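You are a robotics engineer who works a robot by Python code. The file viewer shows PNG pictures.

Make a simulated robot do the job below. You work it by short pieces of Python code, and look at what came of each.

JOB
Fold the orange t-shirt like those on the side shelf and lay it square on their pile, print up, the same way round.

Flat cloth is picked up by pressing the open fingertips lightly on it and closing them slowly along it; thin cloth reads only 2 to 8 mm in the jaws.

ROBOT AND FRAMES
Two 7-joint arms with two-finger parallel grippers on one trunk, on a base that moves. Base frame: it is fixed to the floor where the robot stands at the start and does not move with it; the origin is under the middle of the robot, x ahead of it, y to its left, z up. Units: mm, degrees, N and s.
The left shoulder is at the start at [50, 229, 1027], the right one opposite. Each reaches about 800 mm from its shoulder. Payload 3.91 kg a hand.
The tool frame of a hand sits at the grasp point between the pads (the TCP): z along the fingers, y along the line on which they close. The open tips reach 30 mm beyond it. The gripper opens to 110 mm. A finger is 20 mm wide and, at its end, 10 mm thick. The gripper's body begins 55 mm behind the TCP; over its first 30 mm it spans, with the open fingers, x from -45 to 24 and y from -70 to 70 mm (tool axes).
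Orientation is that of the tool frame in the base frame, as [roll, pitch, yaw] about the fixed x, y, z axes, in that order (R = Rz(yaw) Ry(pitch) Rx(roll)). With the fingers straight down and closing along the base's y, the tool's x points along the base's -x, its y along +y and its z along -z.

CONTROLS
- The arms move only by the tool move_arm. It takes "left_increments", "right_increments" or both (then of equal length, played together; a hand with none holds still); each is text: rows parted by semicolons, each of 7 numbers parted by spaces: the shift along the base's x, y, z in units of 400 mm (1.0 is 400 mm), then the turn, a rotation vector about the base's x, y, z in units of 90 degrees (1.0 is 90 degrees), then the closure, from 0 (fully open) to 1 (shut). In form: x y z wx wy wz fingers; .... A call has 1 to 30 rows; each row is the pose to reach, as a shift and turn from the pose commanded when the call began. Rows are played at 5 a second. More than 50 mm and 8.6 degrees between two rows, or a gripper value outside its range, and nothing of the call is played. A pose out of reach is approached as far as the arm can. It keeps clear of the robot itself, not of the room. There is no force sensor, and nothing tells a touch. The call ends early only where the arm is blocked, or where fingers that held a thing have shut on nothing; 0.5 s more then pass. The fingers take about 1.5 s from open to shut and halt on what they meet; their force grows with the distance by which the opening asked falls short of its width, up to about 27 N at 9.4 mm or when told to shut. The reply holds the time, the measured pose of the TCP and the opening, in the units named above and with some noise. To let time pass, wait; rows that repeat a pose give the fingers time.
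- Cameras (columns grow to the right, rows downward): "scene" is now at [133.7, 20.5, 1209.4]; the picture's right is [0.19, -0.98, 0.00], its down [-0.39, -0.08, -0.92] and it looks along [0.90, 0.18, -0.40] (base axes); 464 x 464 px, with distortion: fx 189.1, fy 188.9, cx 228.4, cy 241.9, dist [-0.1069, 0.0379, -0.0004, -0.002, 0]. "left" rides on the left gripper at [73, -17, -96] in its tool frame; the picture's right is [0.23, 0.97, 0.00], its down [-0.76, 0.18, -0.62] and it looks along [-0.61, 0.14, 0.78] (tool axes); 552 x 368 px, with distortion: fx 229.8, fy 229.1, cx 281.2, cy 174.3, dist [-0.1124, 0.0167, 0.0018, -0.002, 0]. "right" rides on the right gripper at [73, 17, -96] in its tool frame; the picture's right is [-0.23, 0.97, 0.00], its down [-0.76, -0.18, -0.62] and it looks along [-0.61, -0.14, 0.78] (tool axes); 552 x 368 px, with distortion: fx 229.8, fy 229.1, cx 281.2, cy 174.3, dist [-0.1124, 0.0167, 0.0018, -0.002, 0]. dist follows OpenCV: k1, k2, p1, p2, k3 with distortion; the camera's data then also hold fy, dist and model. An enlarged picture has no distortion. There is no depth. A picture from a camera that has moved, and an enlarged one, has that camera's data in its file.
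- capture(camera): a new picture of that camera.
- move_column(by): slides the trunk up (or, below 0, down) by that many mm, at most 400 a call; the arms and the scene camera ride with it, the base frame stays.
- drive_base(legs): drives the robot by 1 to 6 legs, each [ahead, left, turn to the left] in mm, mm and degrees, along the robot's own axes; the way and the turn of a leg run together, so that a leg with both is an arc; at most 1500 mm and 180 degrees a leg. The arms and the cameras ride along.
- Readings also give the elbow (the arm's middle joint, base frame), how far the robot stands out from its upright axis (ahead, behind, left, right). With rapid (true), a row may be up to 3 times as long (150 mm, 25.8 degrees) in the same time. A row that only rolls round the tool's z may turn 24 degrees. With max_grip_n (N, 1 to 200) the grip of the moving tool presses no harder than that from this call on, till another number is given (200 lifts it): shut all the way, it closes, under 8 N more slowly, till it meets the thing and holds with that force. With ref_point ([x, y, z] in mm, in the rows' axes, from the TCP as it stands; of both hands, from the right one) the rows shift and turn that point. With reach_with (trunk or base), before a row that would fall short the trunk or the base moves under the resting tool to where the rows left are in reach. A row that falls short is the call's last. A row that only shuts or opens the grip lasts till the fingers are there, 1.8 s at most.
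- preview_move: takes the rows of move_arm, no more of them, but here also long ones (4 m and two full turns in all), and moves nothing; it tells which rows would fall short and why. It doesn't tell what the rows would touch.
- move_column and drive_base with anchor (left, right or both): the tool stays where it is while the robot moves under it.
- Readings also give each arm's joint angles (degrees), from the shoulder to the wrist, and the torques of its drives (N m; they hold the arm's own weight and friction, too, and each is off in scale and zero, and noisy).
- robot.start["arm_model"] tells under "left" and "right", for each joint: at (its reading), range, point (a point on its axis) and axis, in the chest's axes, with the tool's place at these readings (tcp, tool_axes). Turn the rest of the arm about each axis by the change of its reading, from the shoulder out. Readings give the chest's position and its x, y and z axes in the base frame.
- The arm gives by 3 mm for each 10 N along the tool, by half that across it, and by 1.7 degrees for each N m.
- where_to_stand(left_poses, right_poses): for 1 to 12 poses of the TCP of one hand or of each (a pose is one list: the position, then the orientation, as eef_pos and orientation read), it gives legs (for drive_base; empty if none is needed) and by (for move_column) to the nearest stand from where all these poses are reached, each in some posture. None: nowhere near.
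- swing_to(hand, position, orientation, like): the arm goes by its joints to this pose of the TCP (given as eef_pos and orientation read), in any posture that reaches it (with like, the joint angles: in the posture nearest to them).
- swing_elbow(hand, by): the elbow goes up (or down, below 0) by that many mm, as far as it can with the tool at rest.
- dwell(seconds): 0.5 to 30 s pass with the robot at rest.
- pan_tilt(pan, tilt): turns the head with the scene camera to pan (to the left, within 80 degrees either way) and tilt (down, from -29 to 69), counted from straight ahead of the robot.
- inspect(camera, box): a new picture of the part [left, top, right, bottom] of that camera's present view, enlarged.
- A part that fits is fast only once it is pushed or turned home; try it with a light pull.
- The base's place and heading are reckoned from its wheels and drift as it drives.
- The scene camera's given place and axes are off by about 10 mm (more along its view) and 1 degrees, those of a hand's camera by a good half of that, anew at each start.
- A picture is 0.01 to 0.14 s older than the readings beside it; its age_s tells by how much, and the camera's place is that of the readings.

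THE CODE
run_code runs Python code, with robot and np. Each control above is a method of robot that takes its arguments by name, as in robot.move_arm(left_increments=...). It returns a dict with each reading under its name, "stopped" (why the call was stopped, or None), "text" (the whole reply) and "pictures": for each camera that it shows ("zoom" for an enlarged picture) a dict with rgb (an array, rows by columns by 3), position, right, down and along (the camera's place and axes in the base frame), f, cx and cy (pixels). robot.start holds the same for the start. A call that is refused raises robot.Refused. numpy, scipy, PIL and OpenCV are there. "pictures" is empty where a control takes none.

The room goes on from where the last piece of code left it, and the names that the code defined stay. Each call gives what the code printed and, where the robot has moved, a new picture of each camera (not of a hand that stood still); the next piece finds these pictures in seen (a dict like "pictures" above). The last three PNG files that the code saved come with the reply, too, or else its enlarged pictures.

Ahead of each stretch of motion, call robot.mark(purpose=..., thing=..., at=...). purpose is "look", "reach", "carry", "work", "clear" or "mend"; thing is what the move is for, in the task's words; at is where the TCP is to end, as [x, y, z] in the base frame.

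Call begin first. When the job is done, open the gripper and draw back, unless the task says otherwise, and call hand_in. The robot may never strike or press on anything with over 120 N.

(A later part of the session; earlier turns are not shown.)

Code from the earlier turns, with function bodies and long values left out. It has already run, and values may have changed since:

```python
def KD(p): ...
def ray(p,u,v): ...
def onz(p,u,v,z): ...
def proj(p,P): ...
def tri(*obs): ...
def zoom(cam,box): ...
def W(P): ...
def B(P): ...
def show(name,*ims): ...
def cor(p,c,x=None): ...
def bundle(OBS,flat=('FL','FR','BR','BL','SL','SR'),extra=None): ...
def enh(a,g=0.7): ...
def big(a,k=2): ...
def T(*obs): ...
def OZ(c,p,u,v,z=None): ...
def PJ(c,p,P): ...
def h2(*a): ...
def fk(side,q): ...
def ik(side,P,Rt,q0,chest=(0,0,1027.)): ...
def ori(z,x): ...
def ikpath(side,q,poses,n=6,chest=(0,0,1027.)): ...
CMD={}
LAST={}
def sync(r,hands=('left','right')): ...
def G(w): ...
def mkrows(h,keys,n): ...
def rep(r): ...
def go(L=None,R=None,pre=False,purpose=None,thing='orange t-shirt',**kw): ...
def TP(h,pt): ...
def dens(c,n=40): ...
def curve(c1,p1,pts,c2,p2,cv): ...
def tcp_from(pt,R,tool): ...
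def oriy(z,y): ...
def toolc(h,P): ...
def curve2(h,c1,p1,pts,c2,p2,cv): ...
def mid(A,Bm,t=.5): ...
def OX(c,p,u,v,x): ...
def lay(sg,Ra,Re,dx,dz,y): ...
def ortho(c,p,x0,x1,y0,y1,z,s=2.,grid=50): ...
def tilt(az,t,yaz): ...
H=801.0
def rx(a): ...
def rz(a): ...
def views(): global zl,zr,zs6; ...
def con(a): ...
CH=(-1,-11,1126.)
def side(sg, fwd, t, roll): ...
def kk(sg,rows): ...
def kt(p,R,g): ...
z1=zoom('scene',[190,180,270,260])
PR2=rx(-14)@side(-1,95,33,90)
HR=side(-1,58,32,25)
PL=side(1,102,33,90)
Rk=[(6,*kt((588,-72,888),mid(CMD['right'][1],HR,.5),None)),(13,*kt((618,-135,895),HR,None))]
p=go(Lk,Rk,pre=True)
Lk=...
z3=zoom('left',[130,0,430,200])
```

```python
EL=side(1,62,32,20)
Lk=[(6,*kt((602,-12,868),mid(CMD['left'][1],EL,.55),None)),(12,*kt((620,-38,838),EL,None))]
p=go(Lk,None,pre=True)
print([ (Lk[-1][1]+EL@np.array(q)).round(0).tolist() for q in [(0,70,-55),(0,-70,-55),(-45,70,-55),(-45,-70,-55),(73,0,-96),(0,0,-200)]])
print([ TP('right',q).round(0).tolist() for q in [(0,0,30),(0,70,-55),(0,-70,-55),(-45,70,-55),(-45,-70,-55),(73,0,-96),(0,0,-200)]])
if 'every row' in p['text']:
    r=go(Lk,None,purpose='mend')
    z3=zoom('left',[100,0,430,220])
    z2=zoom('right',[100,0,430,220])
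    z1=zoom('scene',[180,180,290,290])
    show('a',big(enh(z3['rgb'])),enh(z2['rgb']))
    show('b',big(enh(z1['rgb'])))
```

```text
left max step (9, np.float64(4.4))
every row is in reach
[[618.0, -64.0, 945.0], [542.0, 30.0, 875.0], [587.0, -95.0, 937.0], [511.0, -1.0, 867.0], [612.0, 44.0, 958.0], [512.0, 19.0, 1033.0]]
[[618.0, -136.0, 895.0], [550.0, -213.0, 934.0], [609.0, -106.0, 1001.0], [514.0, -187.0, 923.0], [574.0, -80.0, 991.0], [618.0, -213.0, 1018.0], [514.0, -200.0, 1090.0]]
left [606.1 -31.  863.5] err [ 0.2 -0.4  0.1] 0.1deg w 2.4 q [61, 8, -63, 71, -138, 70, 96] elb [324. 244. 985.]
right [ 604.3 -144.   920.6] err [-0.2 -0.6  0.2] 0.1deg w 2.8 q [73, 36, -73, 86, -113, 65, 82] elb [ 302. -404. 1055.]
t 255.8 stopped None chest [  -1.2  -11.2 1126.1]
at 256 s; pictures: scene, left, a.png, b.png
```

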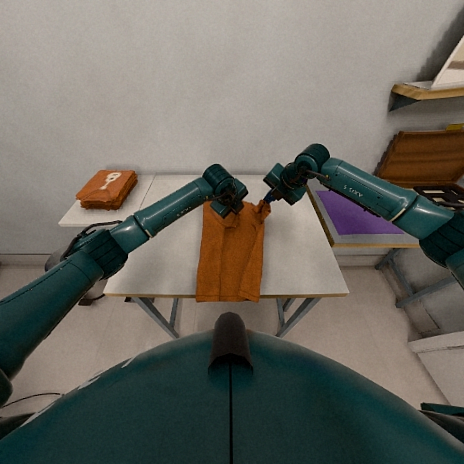

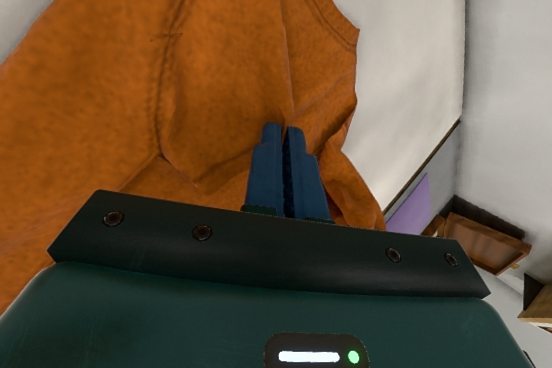

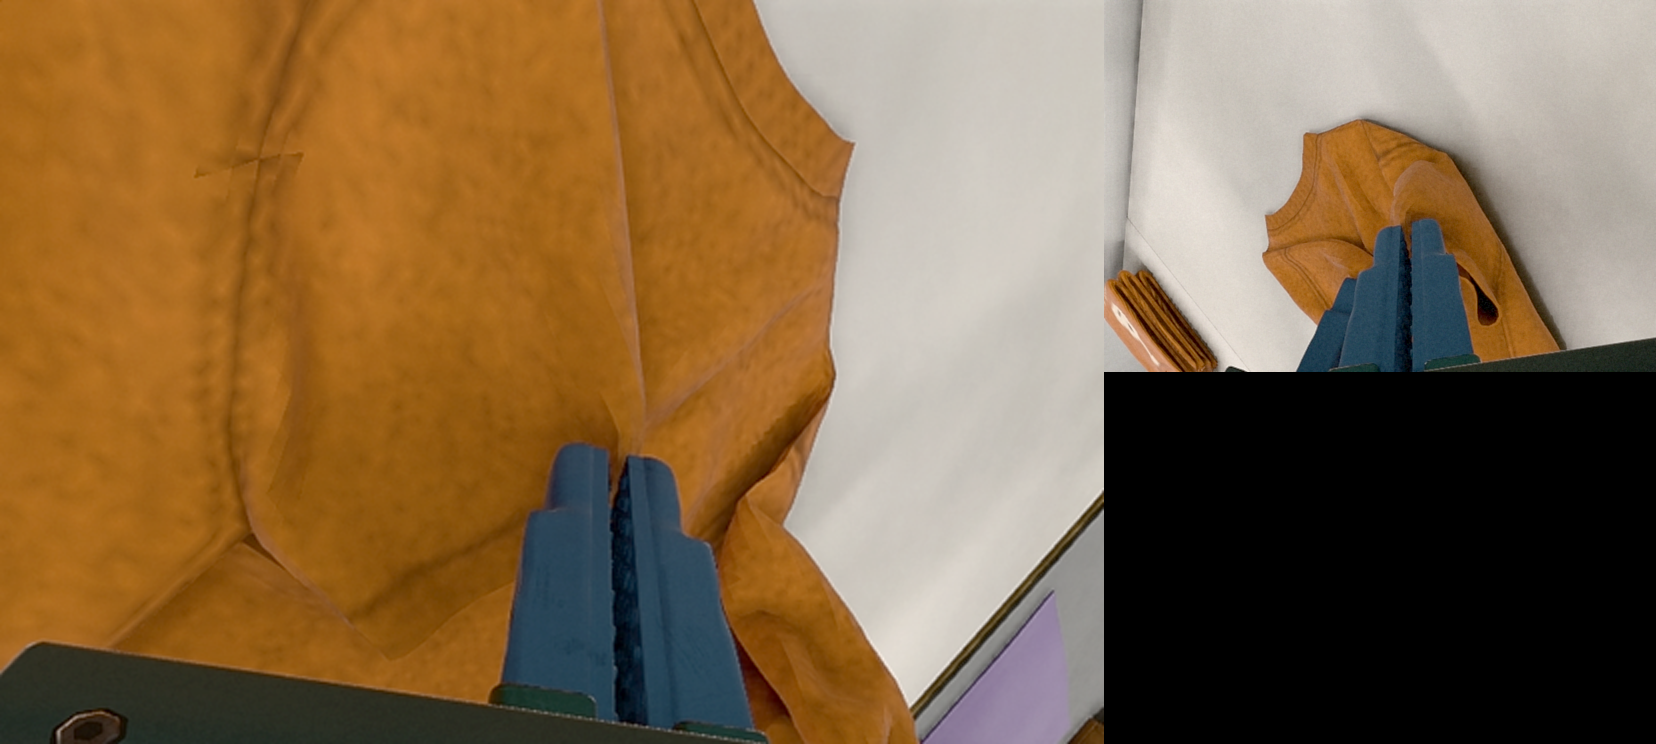

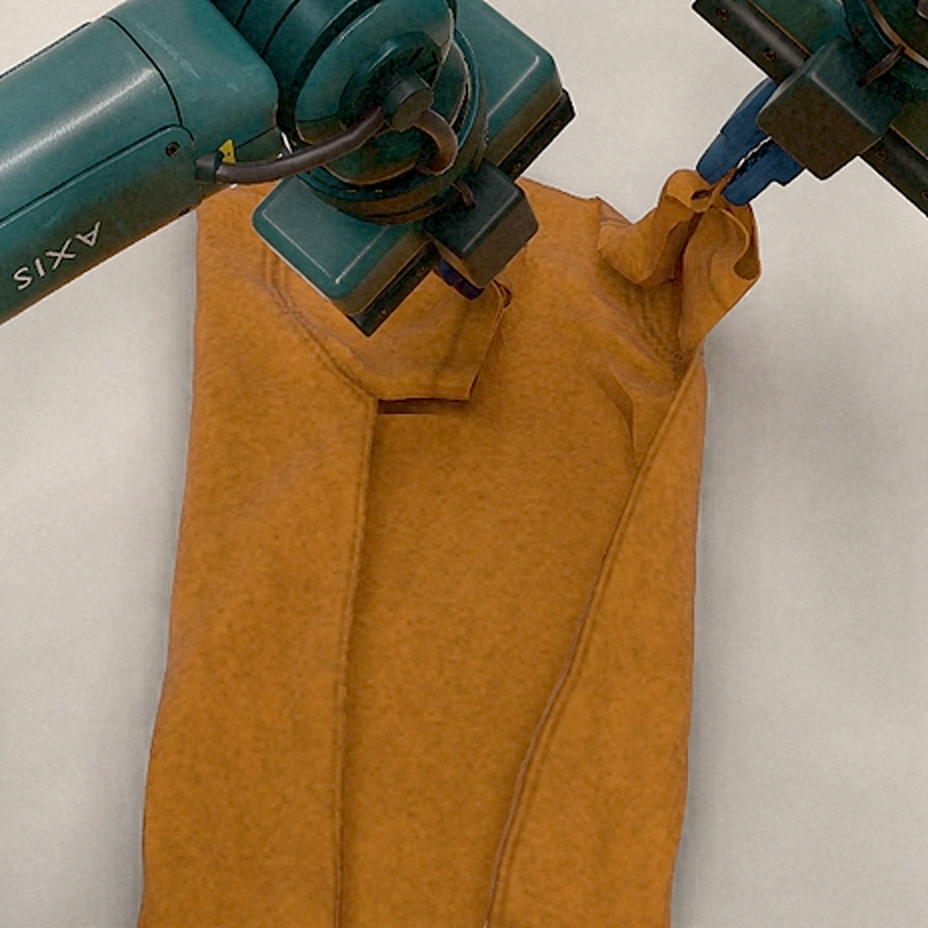

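```python
show('a',ortho('scene',z1,350,780,-160,160,H+8,s=2.2),ortho('right',z2,550,780,-160,160,H+6,s=2.2))
print([OZ('scene',z1,*h2(u,v),810).round(0).tolist() for u,v in [(197,210),(196,300),(190,420),(175,600),(148,780),(378,402),(470,400)]])
```

```text
[[694.0, 90.0, 810.0], [632.0, 85.0, 810.0], [559.0, 81.0, 810.0], [467.0, 78.0, 810.0], [390.0, 80.0, 810.0], [570.0, 4.0, 810.0], [571.0, -35.0, 810.0]]
at 256 s; pictures: a.png
```

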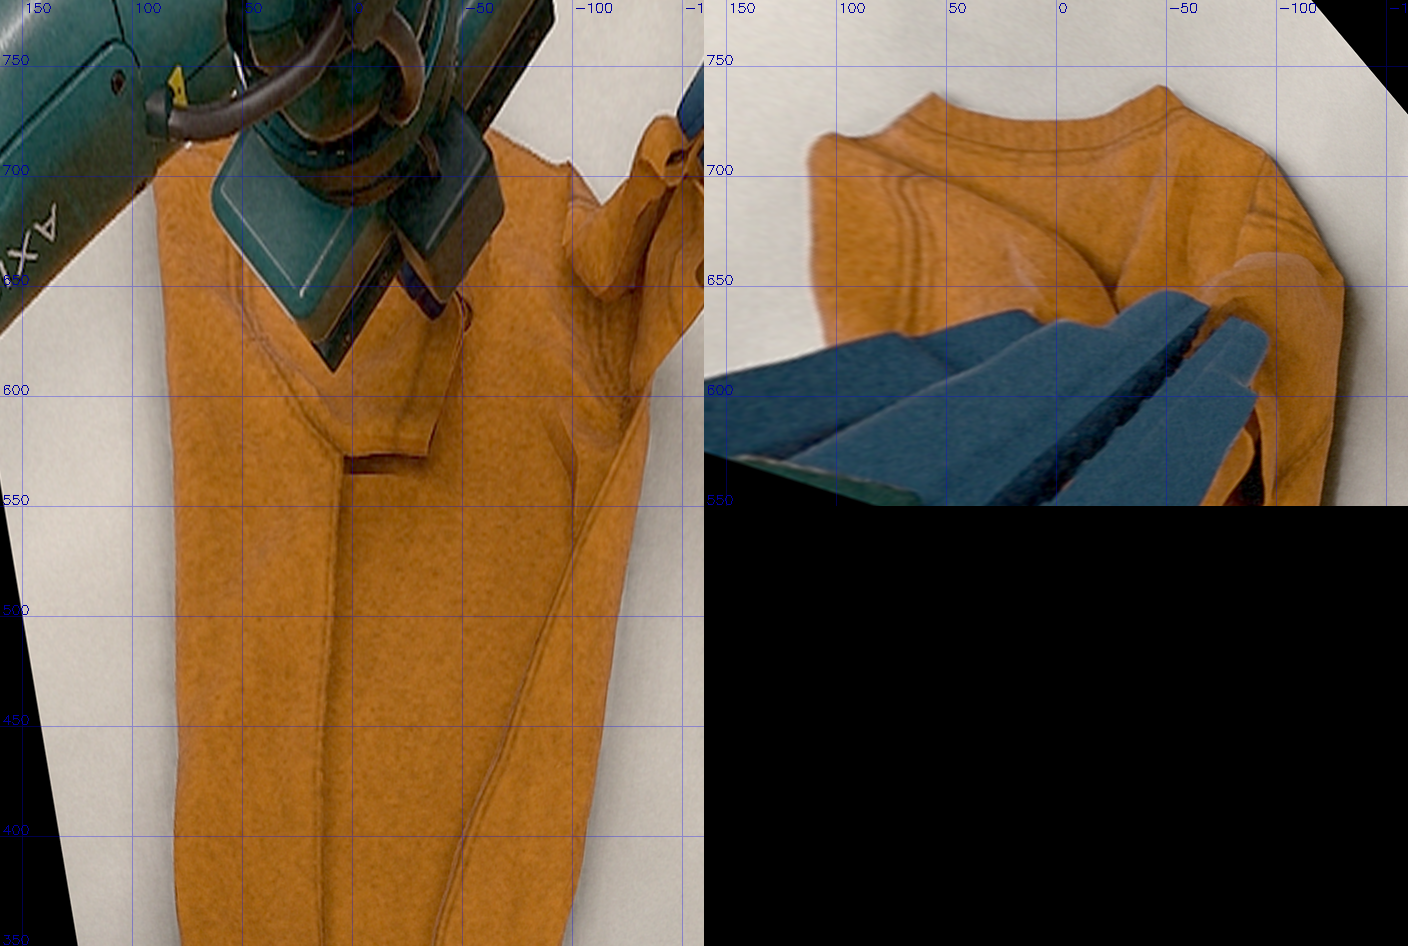

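```python
Lk=[(3,*kt((621,-41,821),EL,None)),(6,*kt((621,-41,822),EL,G(20))),(7,*kt((621,-41,823),EL,G(20))),(11,*kt((606,-34,865),EL,G(20))),(22,*kt((500,170,905),side(1,45,45,20),G(30)))]
r=go(Lk,None,purpose='mend')
ER=side(-1,62,32,20)
Rk=[(5,*kt((620,-80,926),mid(HR,ER,.3),None)),(10,*kt((620,-18,908),mid(HR,ER,.6),None)),(15,*kt((620,26,866),ER,None)),(18,*kt((620,39,840),ER,None))]
p=go(None,Rk,pre=True)
z1=zoom('scene',[180,180,290,290])
show('b',big(enh(z1['rgb'])),ortho('scene',z1,350,780,-160,160,H+8,s=2.2))
```

```text
left [484.7 184.1 927. ] err [-0.3 -0.9  0.8] 0.1deg w 29.6 q [43, 61, -46, 117, -110, 55, 72] elb [ 172.  481. 1015.]
right [ 604.3 -144.1  920.6] err [-0.3 -0.7  0.2] 0.1deg w 2.8 q [73, 36, -73, 86, -113, 65, 82] elb [ 302. -404. 1055.]
t 260.7 stopped None chest [  -1.3  -11.3 1125.6]
right max step (15, np.float64(0.9))
every row is in reach
at 261 s; pictures: scene, left, b.png
```

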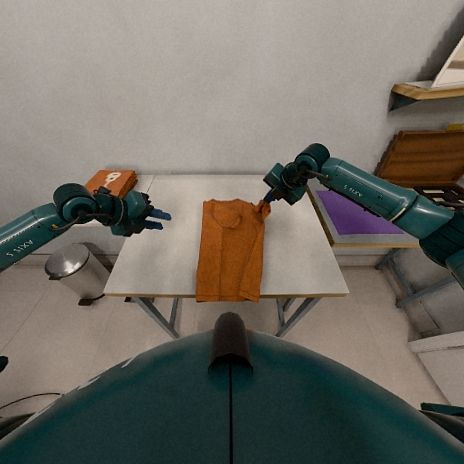

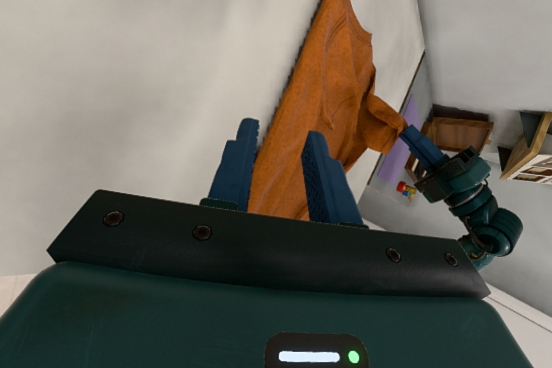

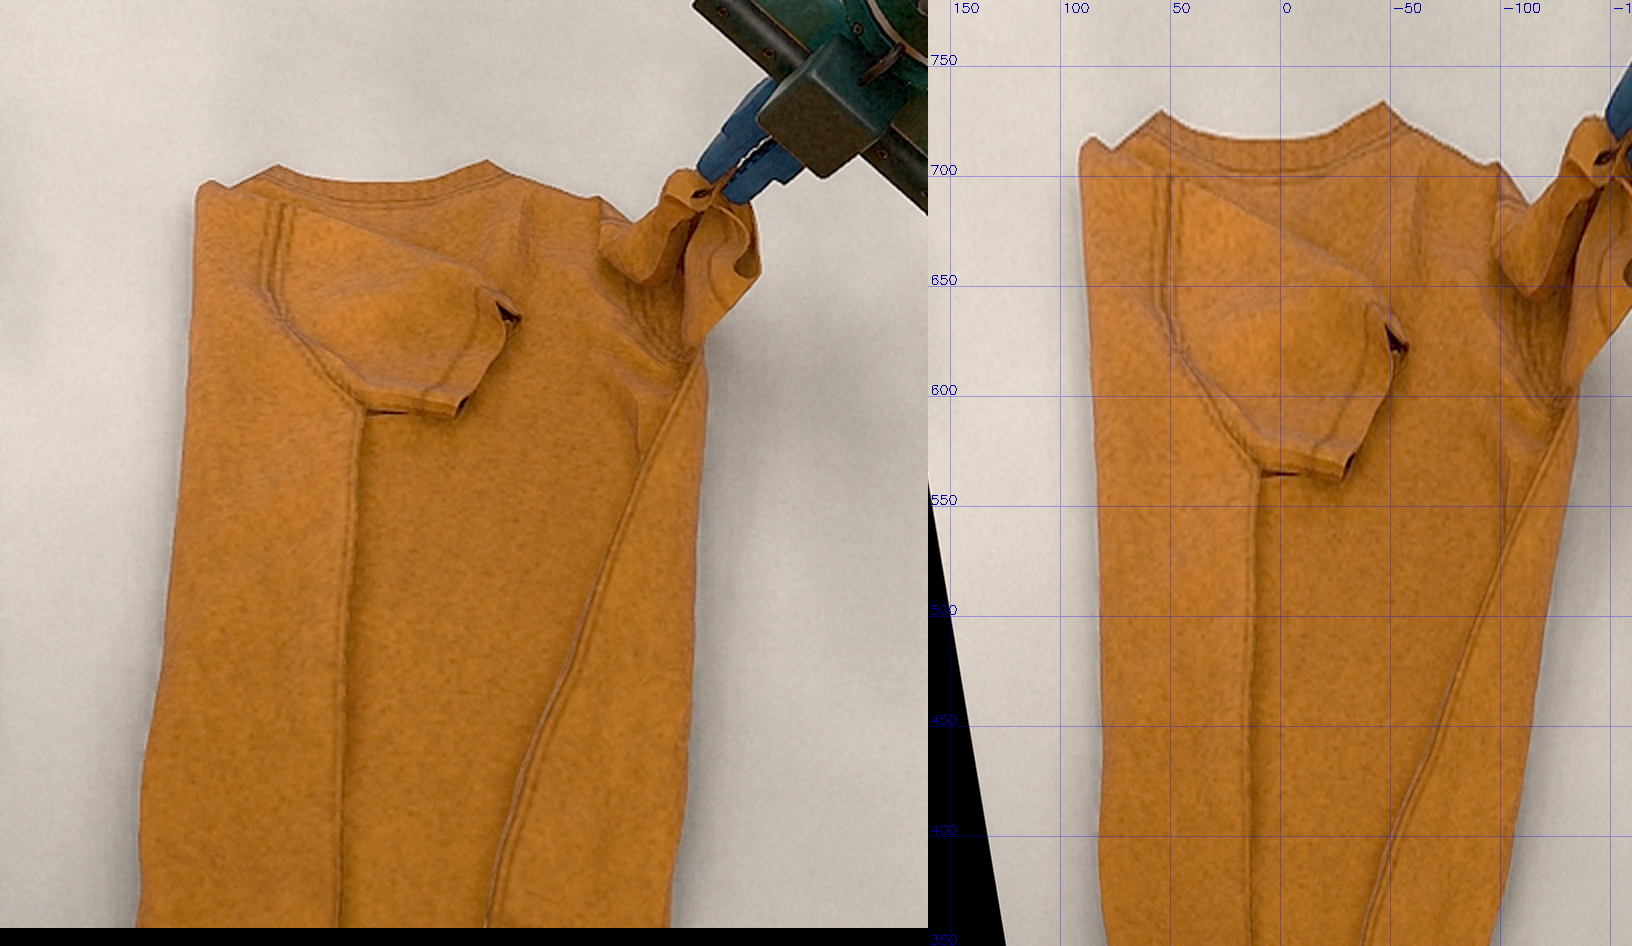

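```python
r=go(None,Rk,purpose='mend')
z1=zoom('scene',[175,180,295,300])
z3=zoom('left',[200,0,440,230])
show('b',big(enh(z1['rgb'])),ortho('scene',z1,350,780,-160,160,H+8,s=2.2))
show('a',enh(z3['rgb']))
```

```text
left [484.9 184.  926.7] err [-0.1 -1.   0.5] 0.2deg w 29.6 q [43, 61, -46, 117, -110, 55, 72] elb [ 172.  480. 1015.]
right [605.8  31.  865.2] err [-0.1 -0.5 -0.2] 0.4deg w 2.8 q [72, 8, -80, 68, -128, 63, 105] elb [ 344. -263. 1032.]
t 265.5 stopped None chest [  -1.3  -11.3 1126. ]
at 266 s; pictures: scene, right, b.png, a.png
```

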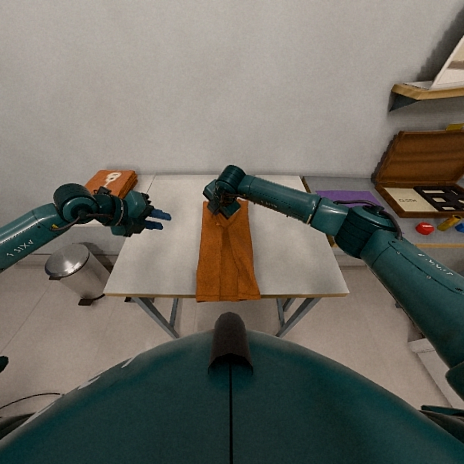

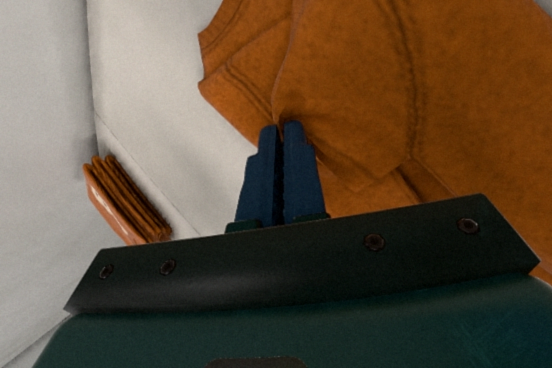

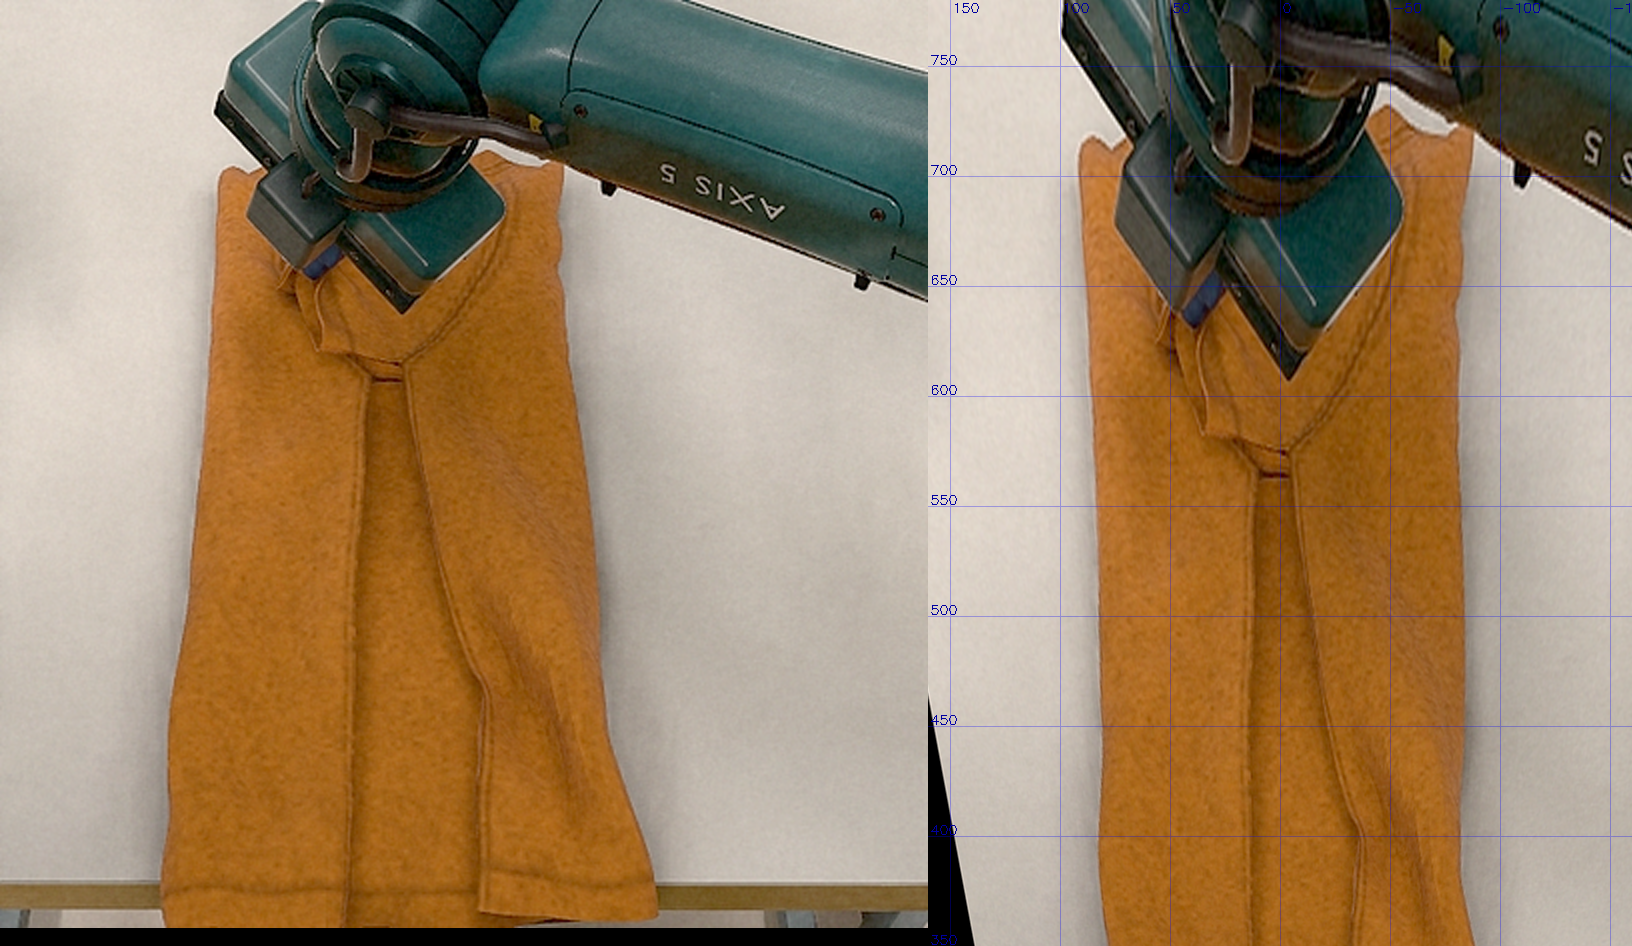

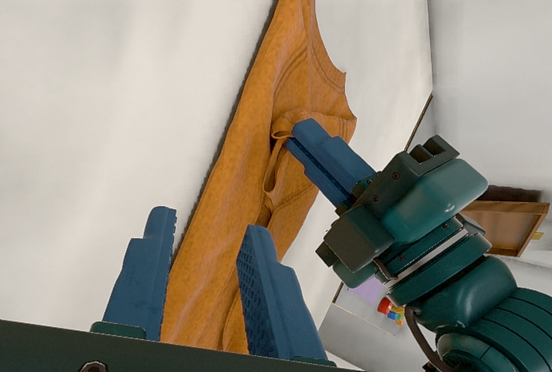

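```python
Rk=[(3,*kt((612,39,826),ER,None)),(6,*kt((612,39,827),ER,G(20))),(7,*kt((612,39,828),ER,G(20))),(11,*kt((597,32,870),ER,G(20)))]
r=go(None,Rk,purpose='mend')
HL=side(1,4,50,180); HR=side(-1,4,50,180)
Lk=[(12,*kt((410,185,915),side(1,22,55,95),G(40))),(26,*kt((312,140,845),HL,G(50)))]
Rk=[(12,*kt((455,-125,925),side(-1,30,52,92),G(36))),(26,*kt((312,-150,845),HR,G(50)))]
p=go(Lk,Rk,pre=True)
for h,k in(('left',Lk),('right',Rk)):
    ikpath(h,np.array(LAST[h+'_joint angles'],float),[(p_,R) for _,p_,R,_ in k],n=8,chest=CH)
```

```text
left [484.9 184.  926.7] err [-0.1 -1.   0.5] 0.2deg w 29.6 q [43, 61, -46, 117, -110, 55, 72] elb [ 172.  480. 1015.]
right [583.1  23.6 895.7] err [ 0.1 -0.9  0.3] 0.3deg w 20.0 q [73, 12, -78, 78, -127, 68, 108] elb [ 344. -284. 1042.]
t 268.5 stopped None chest [  -1.2  -11.3 1126. ]
left max step (11, np.float64(8.9))
right max step (23, np.float64(9.7))
left hand would fall short: row 24, 25, 26 (row 24: joint 4 at its end (1 is at the shoulder); short by 6.0 mm and 202.0 degrees; another posture of the arm reaches the last pose; with reach_with the robot looks for a place from which the rows are in reach)
right hand would fall short: row 22, 23, 24, 25, 26 (row 22: joint 4, 5 at its end (1 is at the shoulder); short by 9.0 mm and 258.0 degrees; another posture of the arm reaches the last pose; with reach_with the robot looks for a place from which the rows are in reach)
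left [400.8 207.8 932.2] [ 28.  79. -40. 121. -65.  41. -55.] 0.0 elbow [  95.  520. 1072.]
left [310.4 162.9 864.3] [   9.   73.  -32.  129.  -77.   49. -147.] 0.2 elbow [  82.  510. 1027.]
right [ 443.2 -145.5  943.5] [  87.   66. -100.  123.  -94.   28.   -7.] 0.0 elbow [ 194. -514. 1115.]
right [ 310.4 -172.9  864.3] [  58.   78.  -87.  129.  -70.   35. -149.] 0.3 elbow [ 121. -539. 1083.]
at 268 s; pictures: scene, right
```

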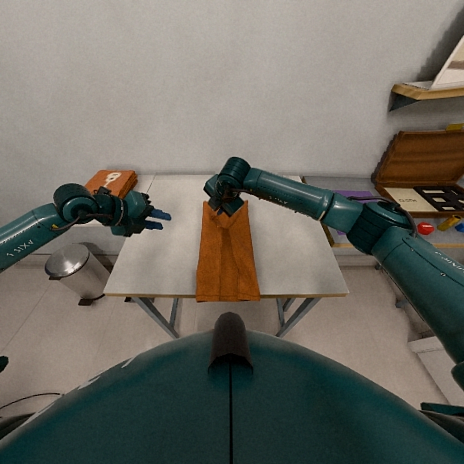

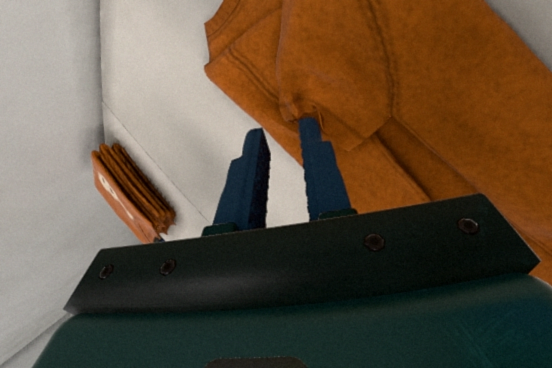

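```python
HL=side(1,-4,52,180); HR=side(-1,-4,52,180)
Lk=[(12,*kt((450,150,910),side(1,10,58,85),G(40))),(28,*kt((318,130,845),HL,G(50)))]
Rk=[(12,*kt((490,-80,915),side(-1,15,55,85),G(36))),(28,*kt((318,-140,845),HR,G(50)))]
p=go(Lk,Rk,pre=True)
for h,k in(('left',Lk),('right',Rk)):
    ikpath(h,np.array(LAST[h+'_joint angles'],float),[(p_,R) for _,p_,R,_ in k],n=8,chest=CH)
```

```text
left max step (12, np.float64(8.9))
right max step (17, np.float64(10.4))
left hand would fall short: row 25, 26, 27, 28 (row 25: joint 6, 7 at its end (1 is at the shoulder); short by 2.0 mm and 55.0 degrees; another posture of the arm reaches the last pose; with reach_with the robot looks for a place from which the rows are in reach)
left [445.6 175.1 925.9] [ 35.  60. -39. 106. -67.  59. -53.] 0.0 elbow [ 157.  481. 1000.]
left [319.6 153.6 863.5] [   6.   58.  -22.  123.  -79.   68. -152.] 0.2 elbow [ 86. 478. 959.]
right [ 483.6 -103.7  932.2] [ 73.  53. -84. 105. -69.  37. -36.] 0.0 elbow [ 242. -476. 1069.]
right [ 319.6 -163.6  863.5] [  33.   70.  -56.  123.  -70.   50. -155.] 0.3 elbow [ 124. -526. 1031.]
at 268 s; pictures: scene
```

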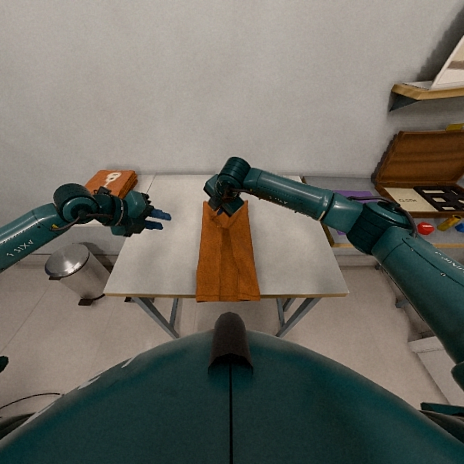

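```python
HL=side(1,-2,52,170); HR=side(-1,-2,52,172)
Lk=[(14,*kt((440,150,905),side(1,12,58,88),G(40))),(30,*kt((320,118,845),HL,G(50)))]
Rk=[(15,*kt((480,-85,912),side(-1,20,52,88),G(36))),(30,*kt((320,-130,845),HR,G(50)))]
p=go(Lk,Rk,pre=True)
if 'every row' in p['text']:
    r=go(Lk,Rk,purpose='reach')
    zs=zoom('scene',[160,165,320,325])
    z2=zoom('right',[150,20,420,200])
    z3=zoom('left',[150,20,420,200])
    show('a',big(enh(zs['rgb'])),ortho('scene',zs,270,780,-160,160,H+8,s=1.8))
    show('b',big(enh(z3['rgb']))); show('c',big(enh(z2['rgb'])))
```

```text
left max step (11, np.float64(7.7))
right max step (14, np.float64(8.1))
left hand would fall short: row 30 (row 30: joint 4 at its end (1 is at the shoulder); short by 3.0 mm and 196.0 degrees; another posture of the arm reaches the last pose; with reach_with the robot looks for a place from which the rows are in reach)
right hand would fall short: row 26, 27, 28, 29, 30 (row 26: joint 4 at its end (1 is at the shoulder); short by 9.0 mm and 225.0 degrees; another posture of the arm reaches the last pose; with reach_with the robot looks for a place from which the rows are in reach)
at 268 s; pictures: scene
```

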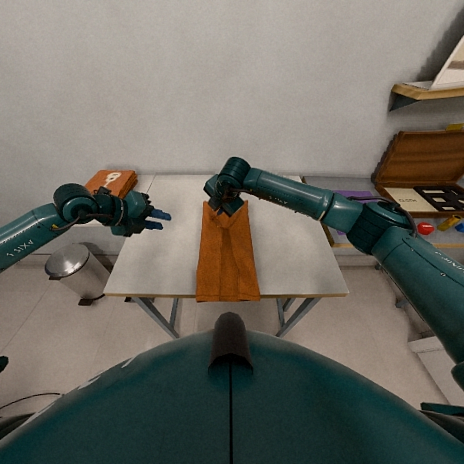

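```python
import io,contextlib
def pv(L,R):
    with contextlib.redirect_stdout(io.StringIO()) as s: p=go(L,R,pre=True)
    return s.getvalue().replace('\n',' | ')[:330]
for (xm,ym,fm,tm,fe,re,xe,ye) in [(490,80,10,60,-6,172,320,125),(490,80,5,62,-10,172,320,120),(470,90,0,62,-10,176,322,115),(490,80,15,55,-4,180,320,115)]:
    Lk=[(14,*kt((xm-20,ym+45,912),side(1,fm,tm,88),G(40))),(30,*kt((xe,ye-8,845),side(1,fe,52,re),G(50)))]
    Rk=[(15,*kt((xm,-ym,915),side(-1,fm,tm,88),G(36))),(30,*kt((xe,-ye,845),side(-1,fe,52,re),G(50)))]
    print((xm,ym,fm,tm,fe,re,xe,ye),pv(Lk,Rk))
```

```text
(490, 80, 10, 60, -6, 172, 320, 125) left max step (13, np.float64(7.8)) | right max step (15, np.float64(8.8)) | every row is in reach | 
(490, 80, 5, 62, -10, 172, 320, 120) left max step (13, np.float64(8.2)) | right max step (15, np.float64(9.1)) | every row is in reach | 
(470, 90, 0, 62, -10, 176, 322, 115) left max step (12, np.float64(8.5)) | right max step (15, np.float64(9.5)) | every row is in reach | 
(490, 80, 15, 55, -4, 180, 320, 115) left max step (13, np.float64(8.0)) | right max step (15, np.float64(8.6)) | every row is in reach |
at 268 s; pictures: scene
```

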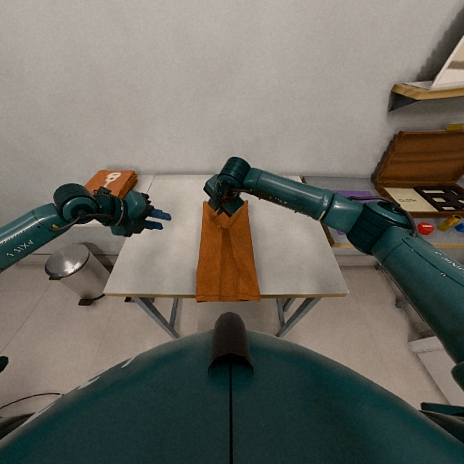

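```python
HL=side(1,-6,52,172); HR=side(-1,-6,52,172)
Lk=[(14,*kt((470,125,912),side(1,10,60,88),G(40))),(30,*kt((320,117,845),HL,G(50)))]
Rk=[(16,*kt((485,-80,915),side(-1,10,60,88),G(36))),(30,*kt((320,-125,845),HR,G(50)))]
s=pv(Lk,Rk); print(s)
if 'every row' in s:
    r=go(Lk,Rk,purpose='reach')
    zs=zoom('scene',[160,165,320,325])
    z2=zoom('right',[150,20,420,200])
    z3=zoom('left',[150,20,420,200])
    show('a',big(enh(zs['rgb'])),ortho('scene',zs,270,780,-160,160,H+8,s=1.8))
    show('b',big(enh(z3['rgb']))); show('c',big(enh(z2['rgb'])))
```

```text
left max step (13, np.float64(7.8)) | right max step (16, np.float64(8.3)) | every row is in reach | 
left [322.  140.  863.9] err [-0.4 -0.5  0.4] 0.2deg w 50.4 q [16, 61, -34, 122, -77, 63, -144] elb [110. 483. 978.]
right [ 322.3 -149.   863.6] err [-0.2 -0.5  0.1] 0.2deg w 51.2 q [43, 68, -67, 122, -69, 49, -147] elb [ 144. -522. 1035.]
t 275.0 stopped None chest [  -1.5  -11.1 1127. ]
at 275 s; pictures: scene, right, left, a.png, b.png, c.png
```

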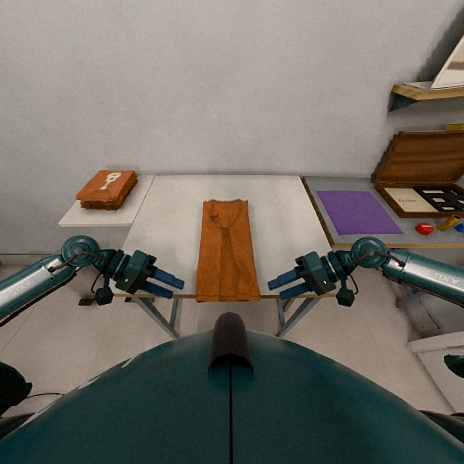

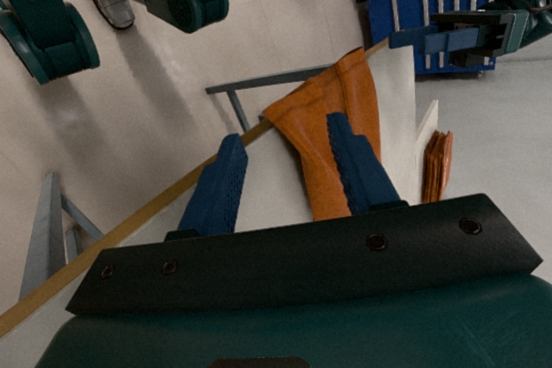

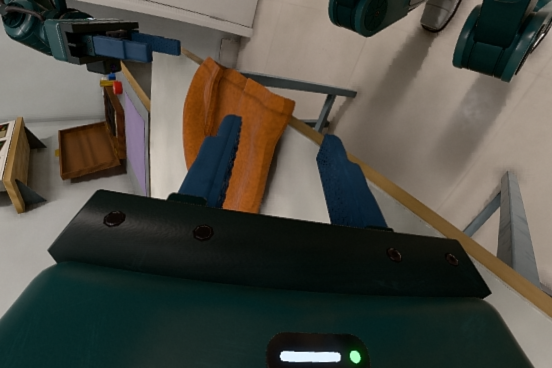

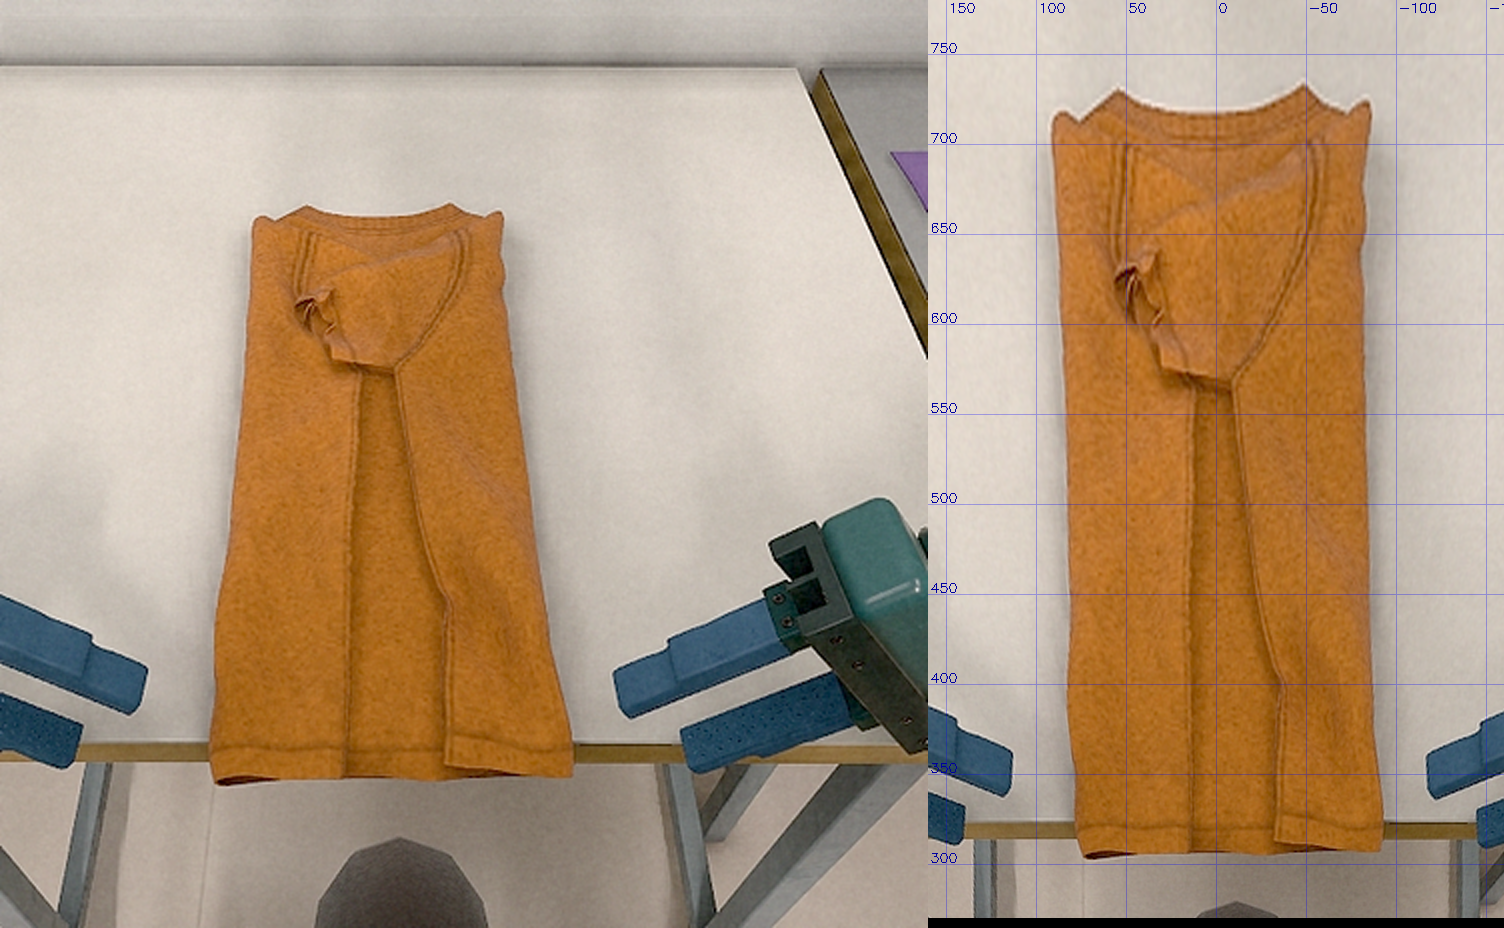

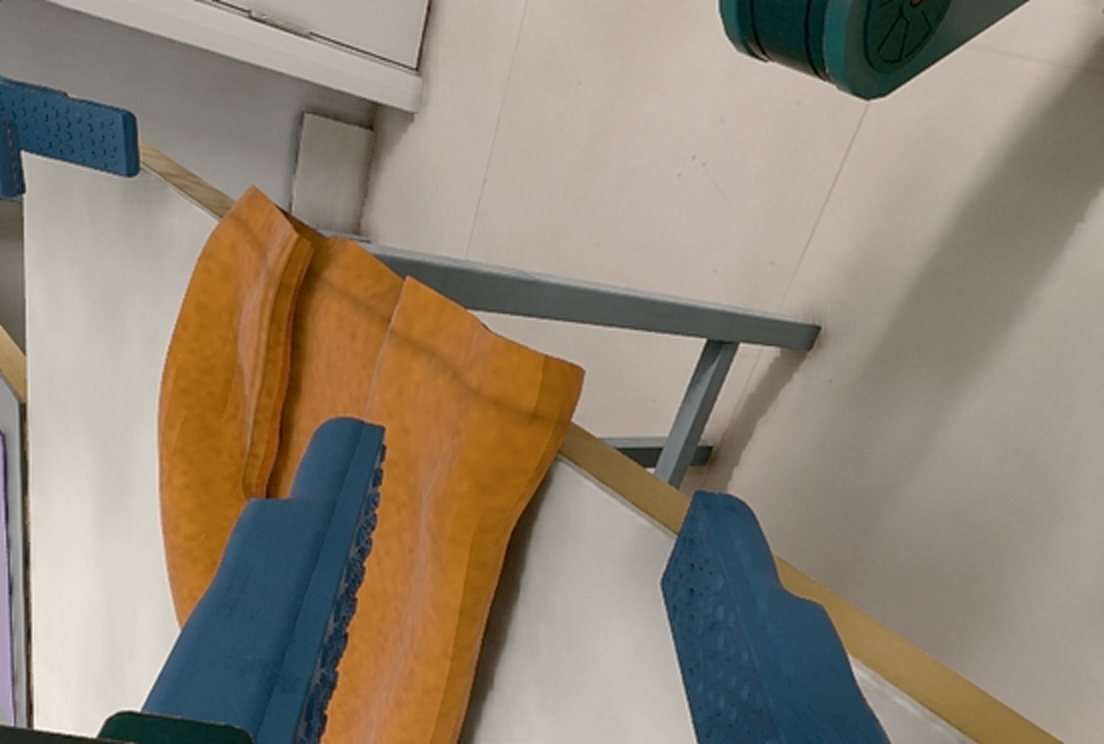

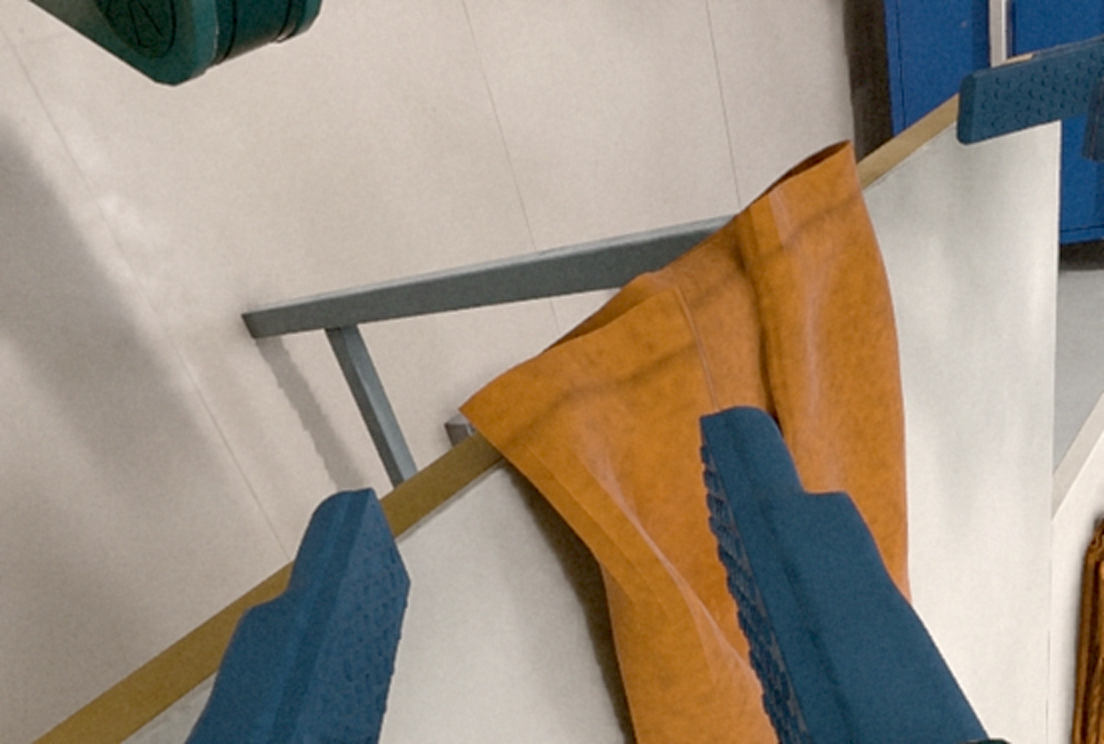

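```python
print('hemL',T(('scene',zs,*h2(215,782)),('left',z3,*h2(584,370)),('right',z2,*h2(849,141))))
print('hemR',T(('scene',zs,*h2(573,776)),('right',z2,*h2(460,409)),('left',z3,*h2(254,185))))
print('seamL',T(('scene',zs,*h2(345,777)),('left',z3,*h2(408,276)),('right',z2,*h2(748,208))))
print('seamR',T(('scene',zs,*h2(446,766)),('right',z2,*h2(678,287)),('left',z3,*h2(312,245))))
print('edge L',[OZ('left',z3,*h2(u,v),800).round(1).tolist() for u,v in [(560,455),(675,535),(880,675)]])
print('edge R',[OZ('right',z2,*h2(u,v),801.5).round(1).tolist() for u,v in [(505,460),(400,542),(200,690)]])
print('neck',OZ('scene',zs,*h2(307,206),805),OZ('scene',zs,*h2(453,204),805))
for h in('left','right'):
    print(h,[TP(h,q).round(0).tolist() for q in [(10,25,30),(-10,25,30),(10,-25,30),(-10,-25,30)]])
```

```text
hemL (array([308.9,  79.3, 803.7]), [5.4, 4.5, 5.7])
hemR (array([316.3, -94.3, 794. ]), [2.7, 0.8, 1.9])
seamL (array([310.3,  15.6, 805.4]), [2.8, 1.7, 2.4])
seamR (array([315.8, -30.2, 808.5]), [4.6, 3.1, 3.2])
edge L [[328.4, 83.5, 800.0], [327.4, 121.3, 800.0], [325.7, 172.0, 800.0]]
edge R [[329.9, -93.0, 801.5], [330.1, -127.2, 801.5], [329.2, -176.5, 801.5]]
neck [733.7  54.2 805. ] [736.4 -51.7 805. ]
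left [[308.0, 132.0, 827.0], [328.0, 132.0, 825.0], [312.0, 101.0, 866.0], [331.0, 101.0, 864.0]]
right [[312.0, -110.0, 866.0], [332.0, -110.0, 864.0], [308.0, -141.0, 827.0], [328.0, -141.0, 825.0]]
at 275 s; pictures: none, as the robot has not moved
```

```python
HL=side(1,-5,47,174); HR=side(-1,-5,47,174)
Lk=[(5,*kt((315,82,812),HL,G(50))),(7,*kt((314,68,808),HL,G(50))),(11,*kt((314,42,808),HL,G(50)))]
Rk=[(5,*kt((317,-96,809),HR,G(50))),(7,*kt((316,-83,805),HR,G(50))),(11,*kt((316,-57,805),HR,G(50)))]
for k in (Lk,Rk):
    _,p_,R,_=k[-1]; print([(p_+R@np.array(q)).round(0).tolist() for q in [(-45,70,-55),(-45,-70,-55),(-10,35,30),(-10,-35,30),(-10,45,0),(-10,-45,0)]])
s=pv(Lk,Rk); print(s)
if 'every row' in s:
    r=go(Lk,Rk,purpose='reach',max_grip_n=200)
    zs=zoom('scene',[180,250,280,330])
    z2=zoom('right',[150,40,420,220])
    z3=zoom('left',[150,40,420,220])
    show('a',big(enh(zs['rgb'])))
    show('b',enh(z3['rgb']),enh(z2['rgb']))
```

```text
[[361.0, 151.0, 812.0], [367.0, 55.0, 913.0], [322.0, 66.0, 782.0], [326.0, 18.0, 833.0], [324.0, 95.0, 795.0], [328.0, 33.0, 860.0]]
[[369.0, -70.0, 910.0], [363.0, -166.0, 809.0], [328.0, -33.0, 830.0], [324.0, -81.0, 779.0], [330.0, -48.0, 857.0], [326.0, -110.0, 792.0]]
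left max step (11, np.float64(1.4)) | right max step (11, np.float64(1.4)) | every row is in reach | 
left [315.7  63.3 828.4] err [-0.2 -0.5 -0.1] 0.3deg w 50.4 q [21, 48, -45, 123, -100, 63, -130] elb [142. 437. 927.]
right [317.9 -79.1 825. ] err [-0.  -0.2 -0.5] 0.3deg w 51.2 q [46, 55, -75, 122, -93, 46, -126] elb [ 191. -481.  993.]
t 277.5 stopped None chest [  -1.4  -11.1 1126.7]
at 278 s; pictures: scene, right, left, a.png, b.png
```

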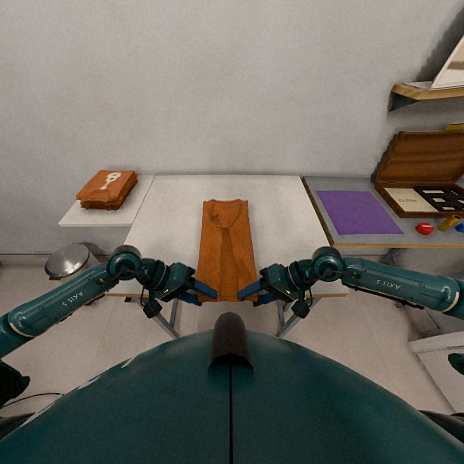

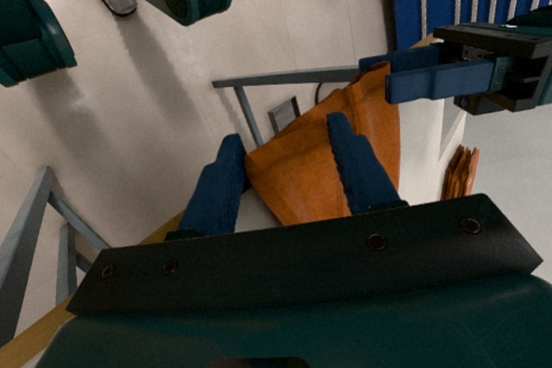

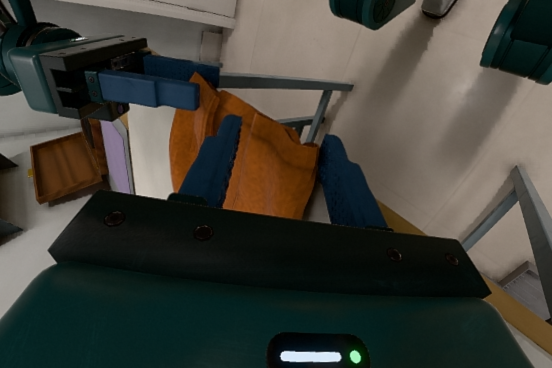

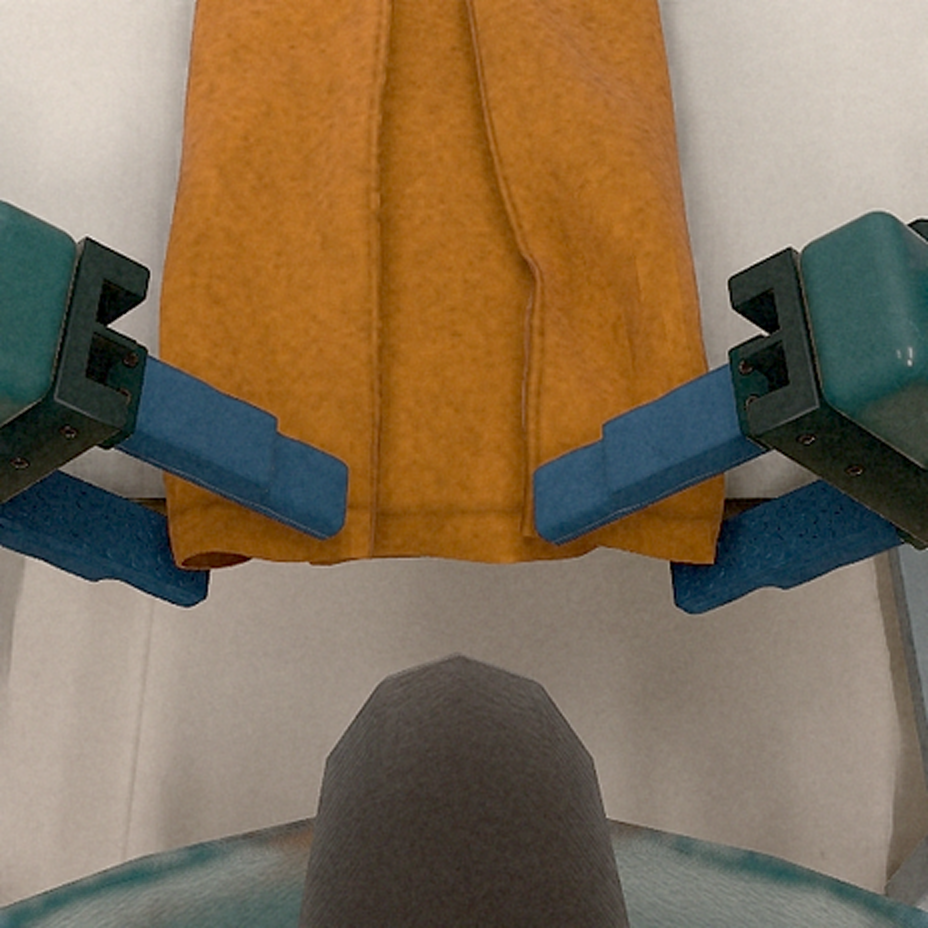

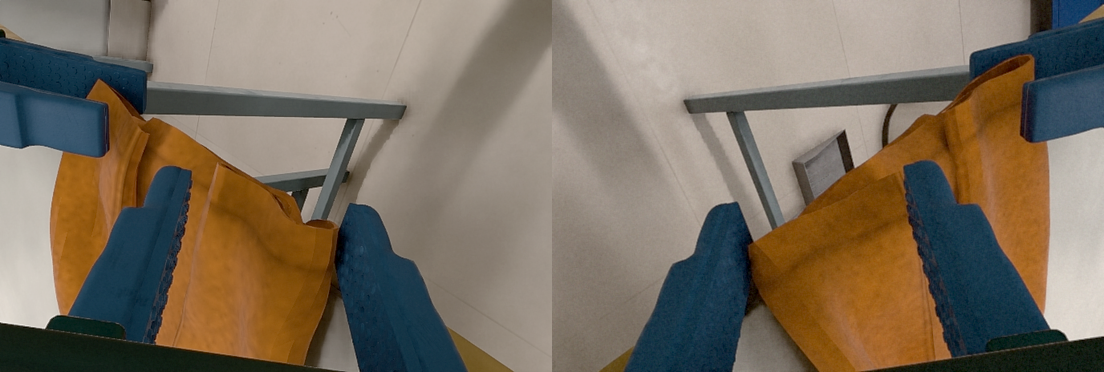

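```python
HL2=side(1,-5,57,176); HR2=side(-1,-5,57,176)
Lk=[(4,*kt((314,41,822),mid(HL,HL2,.5),G(40))),(7,*kt((315,39,827),HL2,G(32))),(11,*kt((327,38,827),HL2,G(30))),(16,*kt((327,41,824),HL2,1.)),(18,*kt((327,42,825),HL2,1.))]
Rk=[(4,*kt((316,-56,822),mid(HR,HR2,.5),G(40))),(7,*kt((317,-54,827),HR2,G(32))),(11,*kt((330,-53,827),HR2,G(30))),(16,*kt((330,-56,824),HR2,1.)),(18,*kt((330,-57,825),HR2,1.))]
s=pv(Lk,Rk); print(s)
if 'every row' in s:
    r=go(Lk,Rk,purpose='reach')
    zs=zoom('scene',[180,250,280,330])
    z2=zoom('right',[150,40,420,220])
    z3=zoom('left',[150,40,420,220])
    show('a',big(enh(zs['rgb'])))
    show('b',enh(z3['rgb']),enh(z2['rgb']))
```

```text
left max step (4, np.float64(2.1)) | right max step (5, np.float64(2.1)) | every row is in reach | 
left [328.8  66.5 841.7] err [-0.4 -0.6  0.4] 0.1deg w 4.2 q [18, 48, -41, 119, -87, 59, -143] elb [132. 439. 925.]
right [331.8 -82.7 841.1] err [-0.4 -0.7 -0.2] 0.3deg w 4.2 q [41, 56, -69, 118, -76, 42, -146] elb [ 177. -487.  989.]
t 282.9 stopped None chest [  -1.5  -11.2 1126.7]
at 283 s; pictures: scene, right, left, a.png, b.png
```

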